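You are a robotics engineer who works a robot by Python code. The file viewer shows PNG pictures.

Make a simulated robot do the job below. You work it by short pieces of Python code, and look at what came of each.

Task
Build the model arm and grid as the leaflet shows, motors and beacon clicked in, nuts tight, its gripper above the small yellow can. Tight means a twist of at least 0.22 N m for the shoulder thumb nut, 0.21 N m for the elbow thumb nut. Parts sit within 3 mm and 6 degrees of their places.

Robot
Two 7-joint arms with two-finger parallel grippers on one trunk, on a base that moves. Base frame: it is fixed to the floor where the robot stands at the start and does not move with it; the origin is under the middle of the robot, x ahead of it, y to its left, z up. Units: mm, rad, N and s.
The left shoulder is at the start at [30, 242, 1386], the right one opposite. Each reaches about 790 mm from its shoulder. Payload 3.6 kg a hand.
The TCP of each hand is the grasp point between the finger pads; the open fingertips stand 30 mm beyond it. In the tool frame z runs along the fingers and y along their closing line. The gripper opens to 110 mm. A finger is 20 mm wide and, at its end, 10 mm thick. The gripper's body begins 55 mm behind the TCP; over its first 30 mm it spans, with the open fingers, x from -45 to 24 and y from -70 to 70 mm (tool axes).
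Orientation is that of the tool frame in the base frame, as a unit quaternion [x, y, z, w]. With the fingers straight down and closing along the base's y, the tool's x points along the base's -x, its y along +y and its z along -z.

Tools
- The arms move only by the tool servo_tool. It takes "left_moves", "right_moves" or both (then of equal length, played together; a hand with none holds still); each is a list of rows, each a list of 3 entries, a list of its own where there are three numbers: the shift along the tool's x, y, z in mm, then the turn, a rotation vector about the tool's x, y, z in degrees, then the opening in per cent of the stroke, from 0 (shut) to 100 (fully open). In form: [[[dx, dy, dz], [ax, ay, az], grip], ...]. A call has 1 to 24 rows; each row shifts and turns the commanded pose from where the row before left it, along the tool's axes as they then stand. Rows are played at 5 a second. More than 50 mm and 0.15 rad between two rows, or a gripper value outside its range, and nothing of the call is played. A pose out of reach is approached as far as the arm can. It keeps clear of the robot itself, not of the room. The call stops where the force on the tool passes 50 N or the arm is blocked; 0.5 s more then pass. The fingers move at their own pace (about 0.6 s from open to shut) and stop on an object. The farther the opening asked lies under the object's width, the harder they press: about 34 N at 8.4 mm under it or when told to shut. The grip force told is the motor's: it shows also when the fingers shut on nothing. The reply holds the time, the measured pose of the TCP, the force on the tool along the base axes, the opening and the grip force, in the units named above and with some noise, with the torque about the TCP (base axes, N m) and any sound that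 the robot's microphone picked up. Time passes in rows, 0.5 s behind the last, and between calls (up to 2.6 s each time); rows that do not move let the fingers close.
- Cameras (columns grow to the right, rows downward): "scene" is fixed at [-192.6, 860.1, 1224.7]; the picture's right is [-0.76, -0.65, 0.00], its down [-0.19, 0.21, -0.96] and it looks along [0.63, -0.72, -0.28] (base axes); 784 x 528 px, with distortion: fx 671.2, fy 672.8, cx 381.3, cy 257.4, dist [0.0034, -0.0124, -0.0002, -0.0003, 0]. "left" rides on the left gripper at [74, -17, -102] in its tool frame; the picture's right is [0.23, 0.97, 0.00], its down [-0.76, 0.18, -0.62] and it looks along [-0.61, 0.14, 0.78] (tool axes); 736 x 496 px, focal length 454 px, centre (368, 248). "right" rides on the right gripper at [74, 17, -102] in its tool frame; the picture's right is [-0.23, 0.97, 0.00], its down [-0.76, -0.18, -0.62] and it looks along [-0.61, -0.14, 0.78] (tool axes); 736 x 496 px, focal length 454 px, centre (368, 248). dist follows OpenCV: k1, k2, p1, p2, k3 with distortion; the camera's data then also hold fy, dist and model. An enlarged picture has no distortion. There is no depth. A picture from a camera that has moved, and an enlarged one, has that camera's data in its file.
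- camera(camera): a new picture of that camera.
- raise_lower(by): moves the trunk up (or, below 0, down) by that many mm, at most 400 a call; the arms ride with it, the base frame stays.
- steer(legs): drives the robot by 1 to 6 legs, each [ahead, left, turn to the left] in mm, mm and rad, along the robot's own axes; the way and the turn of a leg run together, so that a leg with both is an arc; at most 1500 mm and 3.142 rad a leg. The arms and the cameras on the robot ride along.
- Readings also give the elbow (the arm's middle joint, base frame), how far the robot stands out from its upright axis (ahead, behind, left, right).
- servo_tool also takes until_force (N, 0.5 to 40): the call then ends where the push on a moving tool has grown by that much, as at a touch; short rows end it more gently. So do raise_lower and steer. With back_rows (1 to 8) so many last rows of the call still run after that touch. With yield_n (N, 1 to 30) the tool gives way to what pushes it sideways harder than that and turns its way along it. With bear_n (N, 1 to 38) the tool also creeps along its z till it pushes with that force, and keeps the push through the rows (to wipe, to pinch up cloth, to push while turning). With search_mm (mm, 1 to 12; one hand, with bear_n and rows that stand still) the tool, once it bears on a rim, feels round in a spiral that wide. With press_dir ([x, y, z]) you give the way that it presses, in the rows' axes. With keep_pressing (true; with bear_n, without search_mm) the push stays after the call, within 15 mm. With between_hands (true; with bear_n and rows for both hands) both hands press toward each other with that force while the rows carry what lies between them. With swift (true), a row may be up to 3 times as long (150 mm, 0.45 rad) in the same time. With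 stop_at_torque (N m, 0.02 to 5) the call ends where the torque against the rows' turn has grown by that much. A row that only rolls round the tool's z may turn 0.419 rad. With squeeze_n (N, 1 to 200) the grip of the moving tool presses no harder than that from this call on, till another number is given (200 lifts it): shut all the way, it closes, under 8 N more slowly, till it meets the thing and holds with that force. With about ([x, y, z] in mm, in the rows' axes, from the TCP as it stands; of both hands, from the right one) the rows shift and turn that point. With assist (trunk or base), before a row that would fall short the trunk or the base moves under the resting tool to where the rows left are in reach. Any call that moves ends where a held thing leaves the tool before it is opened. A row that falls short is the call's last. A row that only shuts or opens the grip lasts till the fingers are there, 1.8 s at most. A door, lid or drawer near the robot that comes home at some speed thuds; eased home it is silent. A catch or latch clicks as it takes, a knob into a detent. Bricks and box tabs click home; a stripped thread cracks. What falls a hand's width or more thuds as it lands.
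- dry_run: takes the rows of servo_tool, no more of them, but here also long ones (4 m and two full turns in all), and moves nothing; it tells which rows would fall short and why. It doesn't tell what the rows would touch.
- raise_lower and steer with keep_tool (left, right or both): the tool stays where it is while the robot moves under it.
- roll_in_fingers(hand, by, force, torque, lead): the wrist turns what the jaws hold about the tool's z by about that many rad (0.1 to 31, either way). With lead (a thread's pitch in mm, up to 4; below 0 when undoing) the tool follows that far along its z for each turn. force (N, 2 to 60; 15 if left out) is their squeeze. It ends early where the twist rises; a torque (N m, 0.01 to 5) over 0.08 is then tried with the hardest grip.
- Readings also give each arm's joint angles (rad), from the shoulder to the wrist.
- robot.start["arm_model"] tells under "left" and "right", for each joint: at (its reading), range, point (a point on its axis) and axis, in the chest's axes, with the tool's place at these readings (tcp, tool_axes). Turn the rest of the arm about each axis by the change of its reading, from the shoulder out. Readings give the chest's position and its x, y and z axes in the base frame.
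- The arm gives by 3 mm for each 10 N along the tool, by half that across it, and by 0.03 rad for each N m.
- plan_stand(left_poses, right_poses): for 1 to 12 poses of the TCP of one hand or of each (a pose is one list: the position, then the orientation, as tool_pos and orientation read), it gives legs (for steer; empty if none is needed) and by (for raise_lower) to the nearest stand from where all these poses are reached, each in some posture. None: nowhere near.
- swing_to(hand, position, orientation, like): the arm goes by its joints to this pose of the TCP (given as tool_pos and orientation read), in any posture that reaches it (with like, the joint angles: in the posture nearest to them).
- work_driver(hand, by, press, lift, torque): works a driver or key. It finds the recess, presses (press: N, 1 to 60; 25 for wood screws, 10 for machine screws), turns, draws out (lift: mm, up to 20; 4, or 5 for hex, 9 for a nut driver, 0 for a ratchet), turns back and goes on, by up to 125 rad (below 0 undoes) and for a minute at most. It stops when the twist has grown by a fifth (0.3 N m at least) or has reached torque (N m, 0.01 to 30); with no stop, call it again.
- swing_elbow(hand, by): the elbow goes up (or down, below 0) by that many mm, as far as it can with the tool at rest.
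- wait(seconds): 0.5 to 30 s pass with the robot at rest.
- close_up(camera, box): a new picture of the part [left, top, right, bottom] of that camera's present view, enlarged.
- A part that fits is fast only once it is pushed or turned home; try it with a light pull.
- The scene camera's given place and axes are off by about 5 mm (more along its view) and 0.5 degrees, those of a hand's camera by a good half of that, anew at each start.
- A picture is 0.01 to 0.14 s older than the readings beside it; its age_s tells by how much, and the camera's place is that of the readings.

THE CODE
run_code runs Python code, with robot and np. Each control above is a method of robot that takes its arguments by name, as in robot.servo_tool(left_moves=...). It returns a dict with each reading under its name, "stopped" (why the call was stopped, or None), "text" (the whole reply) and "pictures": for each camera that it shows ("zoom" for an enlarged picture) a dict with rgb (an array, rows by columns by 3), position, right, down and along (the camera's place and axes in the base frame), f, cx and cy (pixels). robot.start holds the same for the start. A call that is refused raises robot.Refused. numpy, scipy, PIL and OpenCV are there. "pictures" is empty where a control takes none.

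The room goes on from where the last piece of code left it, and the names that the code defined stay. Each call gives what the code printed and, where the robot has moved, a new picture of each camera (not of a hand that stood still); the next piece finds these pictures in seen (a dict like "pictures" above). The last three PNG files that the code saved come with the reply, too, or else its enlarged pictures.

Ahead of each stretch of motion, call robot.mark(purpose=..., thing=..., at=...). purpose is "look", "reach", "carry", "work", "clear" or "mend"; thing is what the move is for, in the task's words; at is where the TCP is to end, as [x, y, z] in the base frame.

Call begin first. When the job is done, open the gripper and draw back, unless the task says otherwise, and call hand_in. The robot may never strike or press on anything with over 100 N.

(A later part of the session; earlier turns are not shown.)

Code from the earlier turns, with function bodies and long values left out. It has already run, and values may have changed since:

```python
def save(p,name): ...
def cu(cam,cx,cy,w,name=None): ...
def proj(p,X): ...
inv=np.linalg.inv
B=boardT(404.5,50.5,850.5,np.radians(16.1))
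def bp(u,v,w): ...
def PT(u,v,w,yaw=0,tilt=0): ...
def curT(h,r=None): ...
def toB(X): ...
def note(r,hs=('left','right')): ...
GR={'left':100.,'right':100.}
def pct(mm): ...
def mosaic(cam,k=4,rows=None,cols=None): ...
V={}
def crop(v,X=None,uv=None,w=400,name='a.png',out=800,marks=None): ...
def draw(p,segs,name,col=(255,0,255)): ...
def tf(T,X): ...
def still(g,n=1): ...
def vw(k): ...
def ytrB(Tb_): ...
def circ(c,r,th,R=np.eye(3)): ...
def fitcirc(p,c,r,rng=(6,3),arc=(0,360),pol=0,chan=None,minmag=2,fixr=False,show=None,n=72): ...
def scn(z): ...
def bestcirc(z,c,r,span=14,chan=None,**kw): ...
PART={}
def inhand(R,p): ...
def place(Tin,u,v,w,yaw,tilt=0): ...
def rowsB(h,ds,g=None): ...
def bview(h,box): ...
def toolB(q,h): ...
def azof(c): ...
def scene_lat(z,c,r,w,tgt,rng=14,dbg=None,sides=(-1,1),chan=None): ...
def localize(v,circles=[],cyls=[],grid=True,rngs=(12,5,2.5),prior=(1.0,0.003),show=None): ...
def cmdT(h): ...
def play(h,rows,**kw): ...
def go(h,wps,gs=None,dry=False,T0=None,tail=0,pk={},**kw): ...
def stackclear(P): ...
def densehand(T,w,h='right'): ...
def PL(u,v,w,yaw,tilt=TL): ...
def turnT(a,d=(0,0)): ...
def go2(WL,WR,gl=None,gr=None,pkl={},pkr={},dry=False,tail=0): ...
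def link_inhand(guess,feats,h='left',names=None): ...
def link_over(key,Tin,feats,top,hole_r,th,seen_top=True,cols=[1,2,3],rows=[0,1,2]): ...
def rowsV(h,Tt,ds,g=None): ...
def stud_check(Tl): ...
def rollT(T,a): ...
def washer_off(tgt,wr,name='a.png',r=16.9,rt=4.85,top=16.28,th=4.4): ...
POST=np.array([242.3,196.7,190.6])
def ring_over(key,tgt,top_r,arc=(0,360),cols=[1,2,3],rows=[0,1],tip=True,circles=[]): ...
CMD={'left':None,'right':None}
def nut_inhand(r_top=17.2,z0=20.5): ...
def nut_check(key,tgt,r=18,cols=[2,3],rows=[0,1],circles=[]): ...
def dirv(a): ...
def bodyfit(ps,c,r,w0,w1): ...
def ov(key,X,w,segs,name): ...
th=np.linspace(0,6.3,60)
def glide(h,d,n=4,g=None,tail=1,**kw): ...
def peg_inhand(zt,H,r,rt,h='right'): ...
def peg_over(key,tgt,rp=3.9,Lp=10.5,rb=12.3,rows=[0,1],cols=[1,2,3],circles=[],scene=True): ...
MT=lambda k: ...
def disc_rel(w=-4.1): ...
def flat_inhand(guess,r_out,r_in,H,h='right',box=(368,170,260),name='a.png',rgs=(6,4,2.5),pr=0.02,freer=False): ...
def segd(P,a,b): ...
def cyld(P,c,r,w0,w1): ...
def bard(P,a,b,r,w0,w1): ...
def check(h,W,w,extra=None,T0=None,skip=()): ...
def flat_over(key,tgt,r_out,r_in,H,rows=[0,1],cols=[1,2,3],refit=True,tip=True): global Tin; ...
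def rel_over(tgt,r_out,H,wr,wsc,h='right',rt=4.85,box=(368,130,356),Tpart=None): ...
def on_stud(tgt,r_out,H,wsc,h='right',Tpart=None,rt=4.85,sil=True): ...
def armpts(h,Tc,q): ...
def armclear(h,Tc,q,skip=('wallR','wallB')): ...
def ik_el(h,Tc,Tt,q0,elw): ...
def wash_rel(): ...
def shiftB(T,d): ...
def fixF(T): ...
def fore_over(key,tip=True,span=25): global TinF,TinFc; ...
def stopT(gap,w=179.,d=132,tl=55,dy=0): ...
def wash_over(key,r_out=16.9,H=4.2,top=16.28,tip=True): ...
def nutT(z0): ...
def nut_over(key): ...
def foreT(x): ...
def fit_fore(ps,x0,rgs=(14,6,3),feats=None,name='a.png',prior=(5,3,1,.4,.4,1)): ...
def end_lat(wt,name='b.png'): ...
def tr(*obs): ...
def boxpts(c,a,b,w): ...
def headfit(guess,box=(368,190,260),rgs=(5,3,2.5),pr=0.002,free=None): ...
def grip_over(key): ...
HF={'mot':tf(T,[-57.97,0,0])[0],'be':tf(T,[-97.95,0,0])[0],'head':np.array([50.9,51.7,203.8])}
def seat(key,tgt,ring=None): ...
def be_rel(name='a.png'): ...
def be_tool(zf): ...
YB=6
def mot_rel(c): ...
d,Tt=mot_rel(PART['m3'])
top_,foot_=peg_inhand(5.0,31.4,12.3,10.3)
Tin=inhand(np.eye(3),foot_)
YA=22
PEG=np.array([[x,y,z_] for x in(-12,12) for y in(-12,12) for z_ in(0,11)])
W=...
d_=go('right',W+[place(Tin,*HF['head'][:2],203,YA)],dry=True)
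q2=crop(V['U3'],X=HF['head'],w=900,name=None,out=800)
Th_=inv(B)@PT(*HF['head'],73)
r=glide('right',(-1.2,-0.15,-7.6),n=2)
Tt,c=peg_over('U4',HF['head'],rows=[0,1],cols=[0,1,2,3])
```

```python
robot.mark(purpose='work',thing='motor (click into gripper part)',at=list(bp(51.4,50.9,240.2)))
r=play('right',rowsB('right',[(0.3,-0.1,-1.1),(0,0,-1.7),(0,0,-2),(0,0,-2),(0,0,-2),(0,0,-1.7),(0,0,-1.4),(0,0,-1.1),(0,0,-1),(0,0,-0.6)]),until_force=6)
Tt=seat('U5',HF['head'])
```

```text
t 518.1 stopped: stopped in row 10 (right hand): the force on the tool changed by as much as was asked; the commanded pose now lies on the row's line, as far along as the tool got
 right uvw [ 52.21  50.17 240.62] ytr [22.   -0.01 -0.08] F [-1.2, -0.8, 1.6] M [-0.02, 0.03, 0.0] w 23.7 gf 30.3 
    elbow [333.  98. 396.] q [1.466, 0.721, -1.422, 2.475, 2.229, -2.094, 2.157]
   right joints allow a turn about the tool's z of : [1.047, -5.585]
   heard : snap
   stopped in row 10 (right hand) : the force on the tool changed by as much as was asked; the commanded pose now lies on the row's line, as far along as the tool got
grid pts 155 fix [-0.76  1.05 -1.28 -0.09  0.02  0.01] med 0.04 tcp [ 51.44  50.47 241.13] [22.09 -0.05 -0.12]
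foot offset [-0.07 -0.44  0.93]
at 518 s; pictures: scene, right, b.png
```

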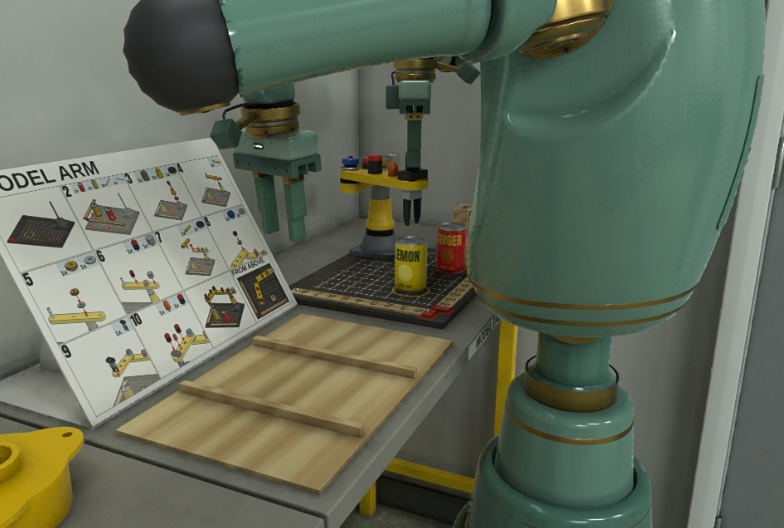

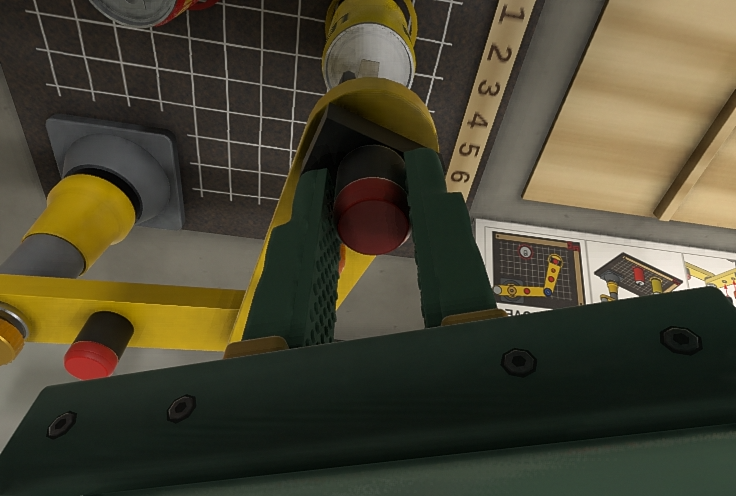

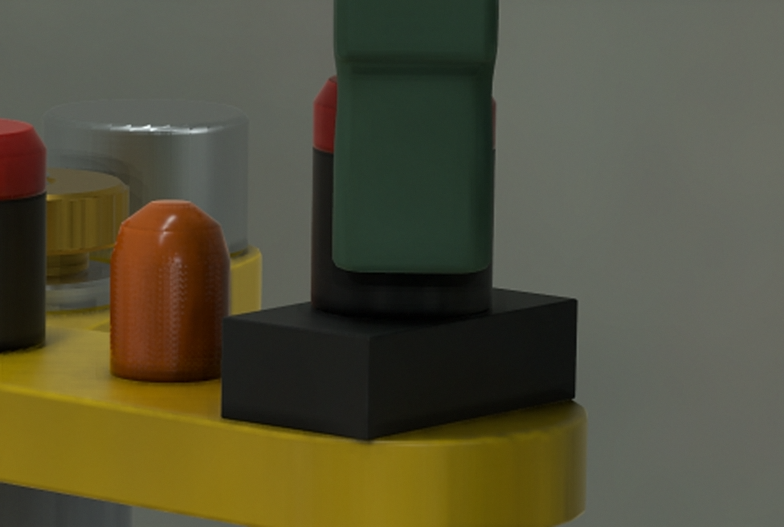

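```python
r=play('right',rowsB('right',[(0,0,0.9),(0,0,0.9),(0,0,0.9)])+still(GR['right'],2))
Tt=seat('U6',HF['head'])
```

```text
t 519.2 stopped: None
 right uvw [ 50.96  50.53 243.82] ytr [22.   -0.09 -0.3 ] F [-0.1, -0.9, -2.3] M [-0.12, 0.03, -0.03] w 23.7 gf 30.4 
    elbow [335.  94. 399.] q [1.48, 0.717, -1.426, 2.471, 2.239, -2.096, 2.162]
   left_mean force : [0.28, 0.2, 0.02]
   right_mean force : [-0.04, -1.83, -1.38]
   right joints allow a turn about the tool's z of : [1.571, -5.585]
    vs commanded [-0.8   1.02 -0.5   0.22  0.07 -0.  ]
grid pts 154 fix [-1.39  0.52  0.22 -0.01  0.03 -0.01] med 0.04 tcp [ 51.36  50.91 243.35] [22.07 -0.09 -0.32]
foot offset [-0.03  0.04  3.15]
at 519 s; pictures: scene, b.png
```

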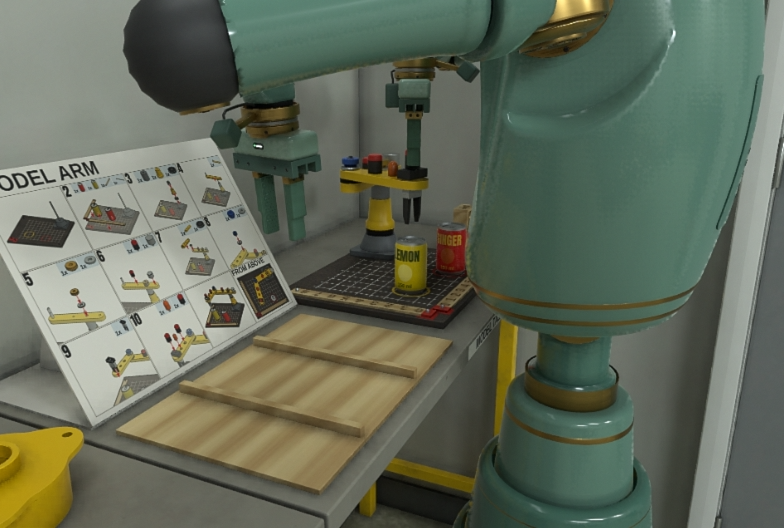

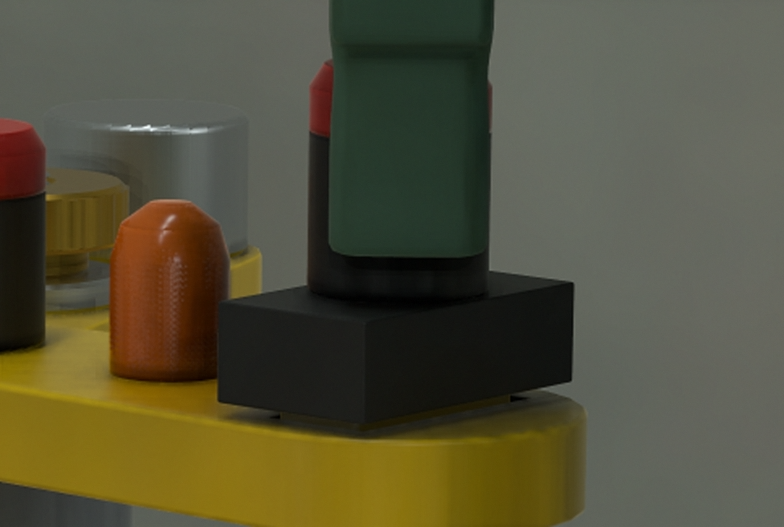

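```python
r=play('right',rowsB('right',[(0,0,-1.0),(0,0,-1.0),(0,0,-0.8),(0,0,-0.6)]),until_force=3)
robot.mark(purpose='clear',thing='motor',at=list(bp(75,62,305)))
r=play('right',still(pct(36),1)); CMD['right']=None
c0=toB(curT('right')[:3,3])
r=go('right',[PT(c0[0],c0[1],285,22),PT(75,62,305,30)],[pct(36),pct(60)],tail=1)
V['Z1']=mosaic('right'); Tt=localize(V['Z1']); q=vw('Z1')
cu('scene',390,205,200,'a.png'); cu('scene',385,175,110,'b.png');
```

```text
t 521.0 stopped: stopped in row 4 (right hand): the force on the tool changed by as much as was asked; the commanded pose now lies on the row's line, as far along as the tool got
 right uvw [ 50.52  50.45 241.32] ytr [22.15  0.06 -0.23] F [0.6, 0.0, 1.0] M [0.0, 0.0, -0.04] w 23.7 gf 30.7 
    elbow [335.  96. 399.] q [1.47, 0.723, -1.426, 2.477, 2.225, -2.091, 2.157]
   right joints allow a turn about the tool's z of : [1.047, -5.585]
   stopped in row 4 (right hand) : the force on the tool changed by as much as was asked; the commanded pose now lies on the row's line, as far along as the tool got
t 521.7 stopped: None
 right uvw [ 50.41  50.06 240.52] ytr [22.15  0.06 -0.23] F [1.0, -0.6, -0.2] M [0.0, 0.02, 0.03] w 35.8 gf 0.0 
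    elbow [335.  96. 399.] q [1.471, 0.719, -1.428, 2.477, 2.227, -2.089, 2.159]
   left_mean force : [-0.34, -0.15, 0.01]
   right_mean force : [0.37, 0.21, 0.27]
   right joints allow a turn about the tool's z of : [1.047, -5.585]
    vs commanded [0.32 0.25 0.8  0.   0.   0.  ]
t 522.9 stopped: None
 right uvw [ 74.74  61.94 305.61] ytr [30.09 -0.05  0.43] F [-0.4, -0.1, 0.1] M [-0.03, 0.0, 0.01] w 59.5 gf 0.1 
    elbow [361.  80. 448.] q [1.653, 0.819, -1.33, 2.449, 2.505, -2.129, 1.944]
   right joints allow a turn about the tool's z of : [1.92, -5.411]
    vs commanded [-0.08  0.25 -0.61 -0.43  0.05 -0.09]
grid pts 167 fix [-0.01  1.75 -0.27 -0.01  0.12  0.08] med 0.04 tcp [ 75.03  61.99 305.97] [29.99 -0.01  0.36]
at 523 s; pictures: scene, right, a.png, b.png
```

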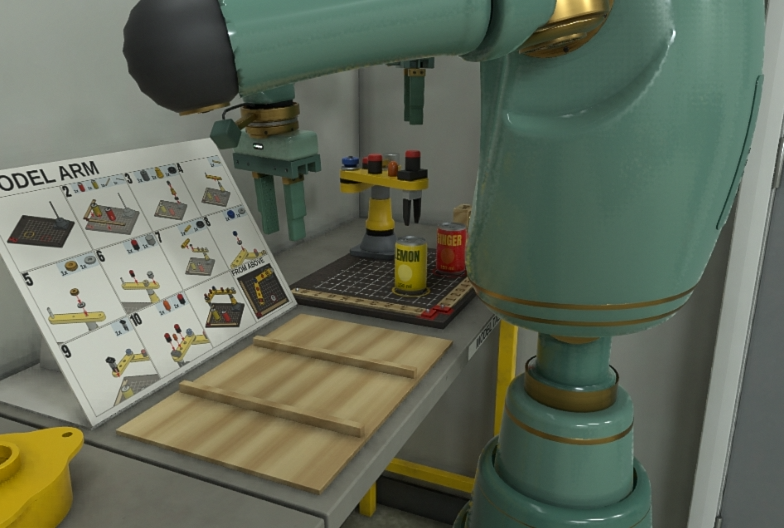

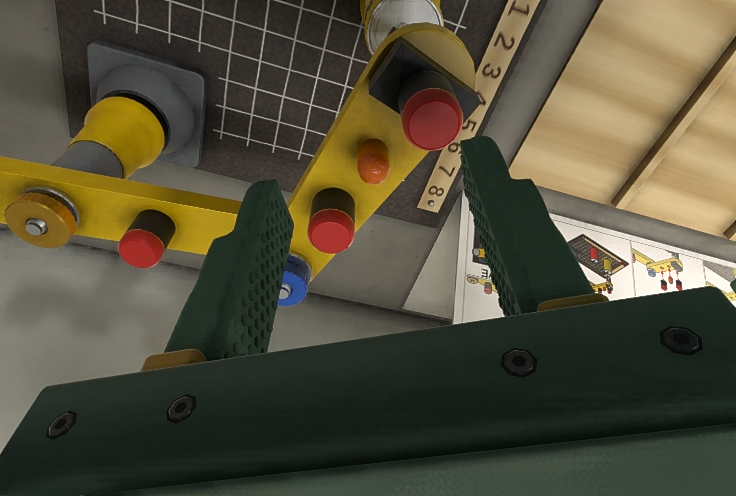

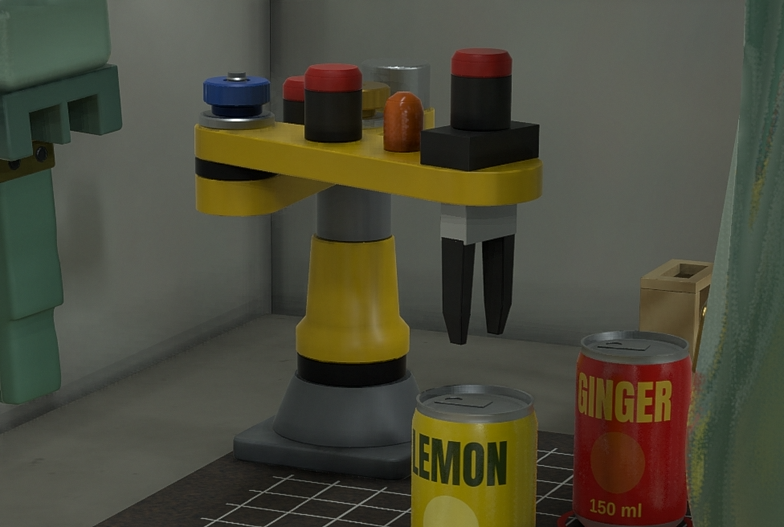

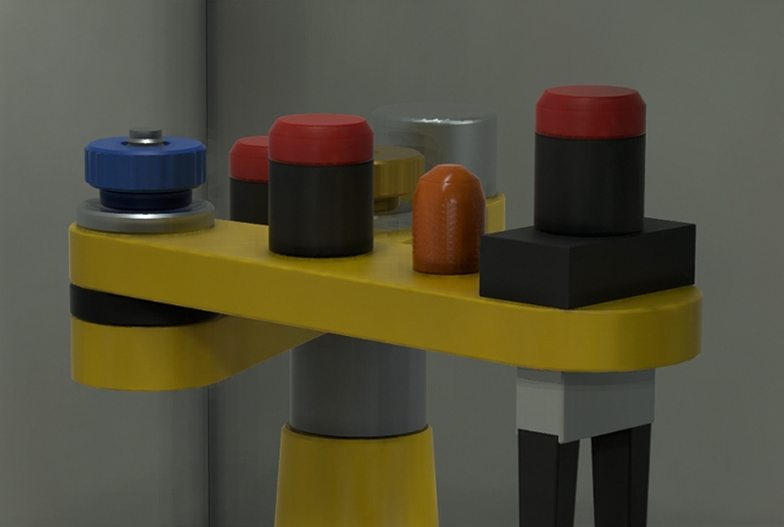

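```python
sh=[]
print('head motor top',fitcirc(q,(51.3,51.4,235.3),10.15,(10,4,3),show=sh,minmag=0.5,fixr=True))
print('forearm motor top',fitcirc(q,(75.7,130,221.5),10.15,(10,4,3),show=sh,minmag=0.5,fixr=True))
print('upper motor top',fitcirc(q,(180.4,191.8,199.5),10.15,(10,4,3),show=sh,minmag=0.5,fixr=True))
print('post top',bestcirc(q,POST,3.97,span=12,fixr=True,minmag=5)[0])
print('yellow can top (U3)',fitcirc(vw('U3'),(50.4,50.8,88),24,(10,4,3),arc=(200,390),minmag=2))
uv=proj(vw('S0'),np.array([51,51,110.]))/4; zs=scn(cu('scene',uv[0],uv[1],130))
scene_lat(zs,np.array([50.4,50.8,60]),26.3,(30,70),np.array([50.4,50.8,60]),rng=10)
uv=proj(vw('S0'),np.array([51,51,200.]))/4; zs=scn(cu('scene',uv[0],uv[1],100)); scene_lat(zs,np.array([51,51,215.]),12.3,(208,224),np.array([50.4,50.8,215]),rng=10)
z1=cu('left',590,130,330); save(np.rot90(z1['rgb'],1).copy(),'a.png')
cu('scene',400,275,220,'b.png');
```

```text
head motor top (array([ 51.25,  51.76, 235.3 ]), 10.15, np.float64(0.7467165758665948), 51)
forearm motor top (array([ 75.45, 129.25, 221.5 ]), 10.15, np.float64(0.575924155143864), 62)
upper motor top (array([180.24, 191.65, 199.5 ]), 10.15, np.float64(0.45702361662593355), 44)
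post top [242.73 197.65 190.6 ]
yellow can top (U3) (array([50.9 , 51.33, 88.  ]), np.float64(24.374519184046612), np.float64(0.5818551019598637), 41)
   scene radius 26.69 offset 0.79
   scene radius 12.38 offset 0.58
at 523 s; pictures: a.png, b.png
```

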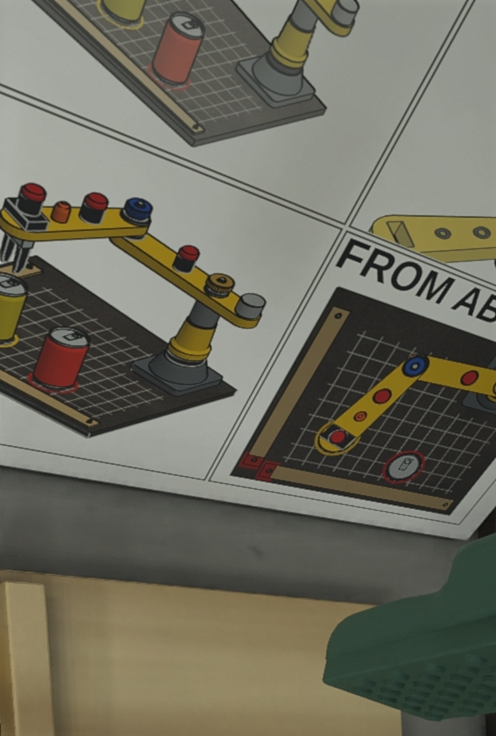

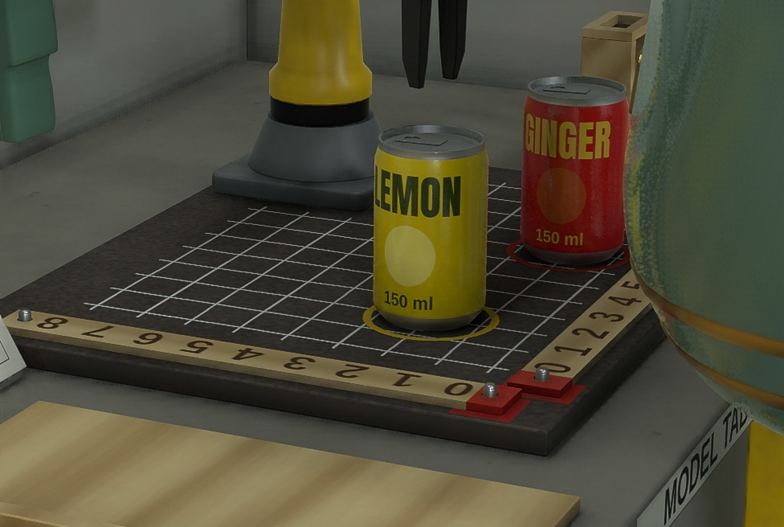

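```python
W=[PT(200,85,318,30),PT(350,20,300,30)]
d_=go('right',W,dry=True); assert 'every row' in d_['text']
robot.mark(purpose='clear',thing='model arm',at=W[-1][:3,3].tolist())
r=go('right',W,[pct(70),pct(80)],tail=2); note(r)
cu('scene',390,225,260,'a.png');
```

```text
9 rows; every row is in reach
t 525.4 stopped: None
 right uvw [349.52  18.73 300.84] ytr [29.88  0.05 -0.23] F [0.0, 0.0, 0.8] M [0.01, 0.04, 0.0] w 79.7 gf 0.0 
    elbow [ 477. -239.  453.] q [1.543, 1.965, -1.265, 2.431, 2.457, -2.072, 0.75]
   left_mean force : [0.34, -0.17, 0.45]
   right_mean force : [-0.15, -0.52, -0.18]
   right joints allow a turn about the tool's z of : [2.967, -4.189]
    vs commanded [ 0.87  1.05 -0.84  0.23 -0.05  0.12]
t 525.4 stopped: None
 left uvw [-251.87  106.01  189.11] ytr [-106.82    5.23    0.29] F [-0.8, -0.3, 0.1] M [0.01, 0.0, 0.0] w 40.0 gf 0.1 
    elbow [-536.   -5.  377.] q [1.384, 0.812, -1.482, 2.175, 1.993, -1.826, -0.026]
 right uvw [349.52  18.73 300.84] ytr [29.88  0.05 -0.23] F [0.0, 0.0, 0.8] M [0.01, 0.04, 0.0] w 79.7 gf 0.0 
    elbow [ 477. -239.  453.] q [1.543, 1.965, -1.265, 2.431, 2.457, -2.072, 0.75]
   left_mean force : [0.34, -0.17, 0.45]
   right_mean force : [-0.15, -0.52, -0.18]
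   right joints allow a turn about the tool's z of : [2.967, -4.189]
at 525 s; pictures: scene, right, a.png
```

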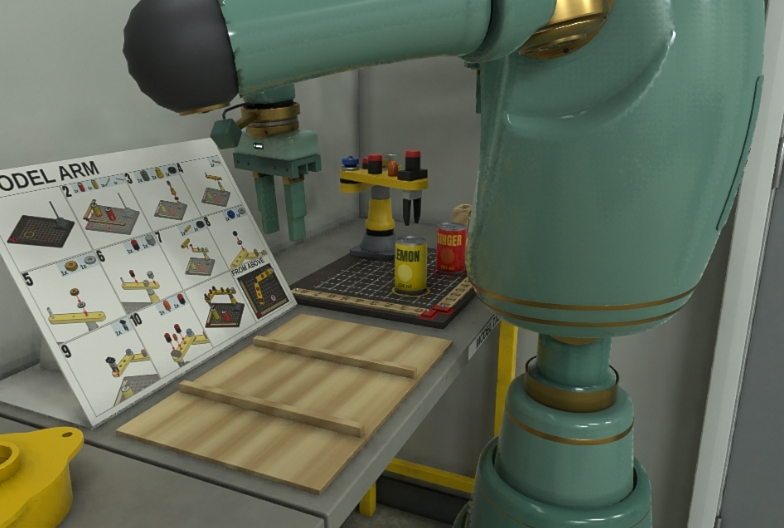

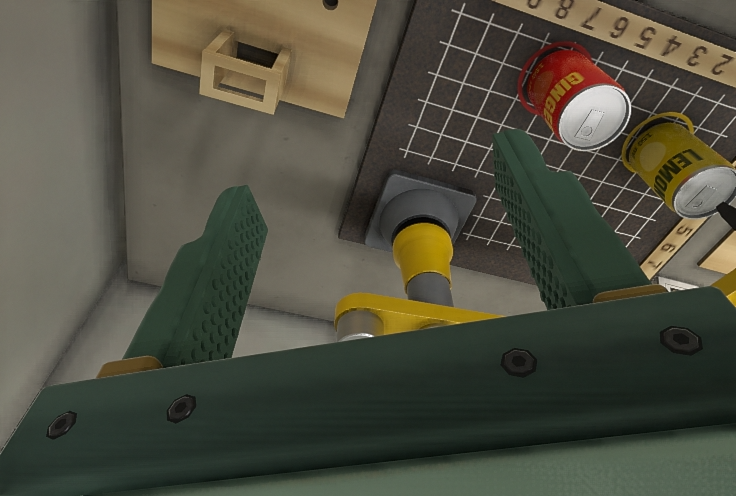

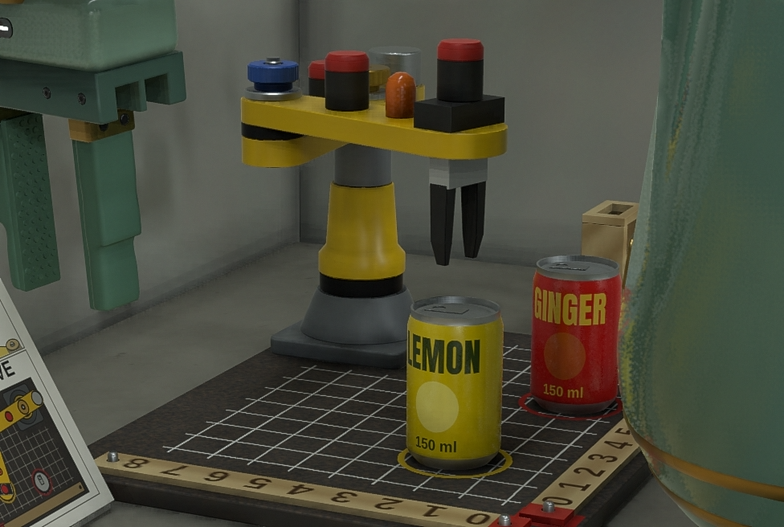

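Request:
hand_in()

```text
Handed in.
```

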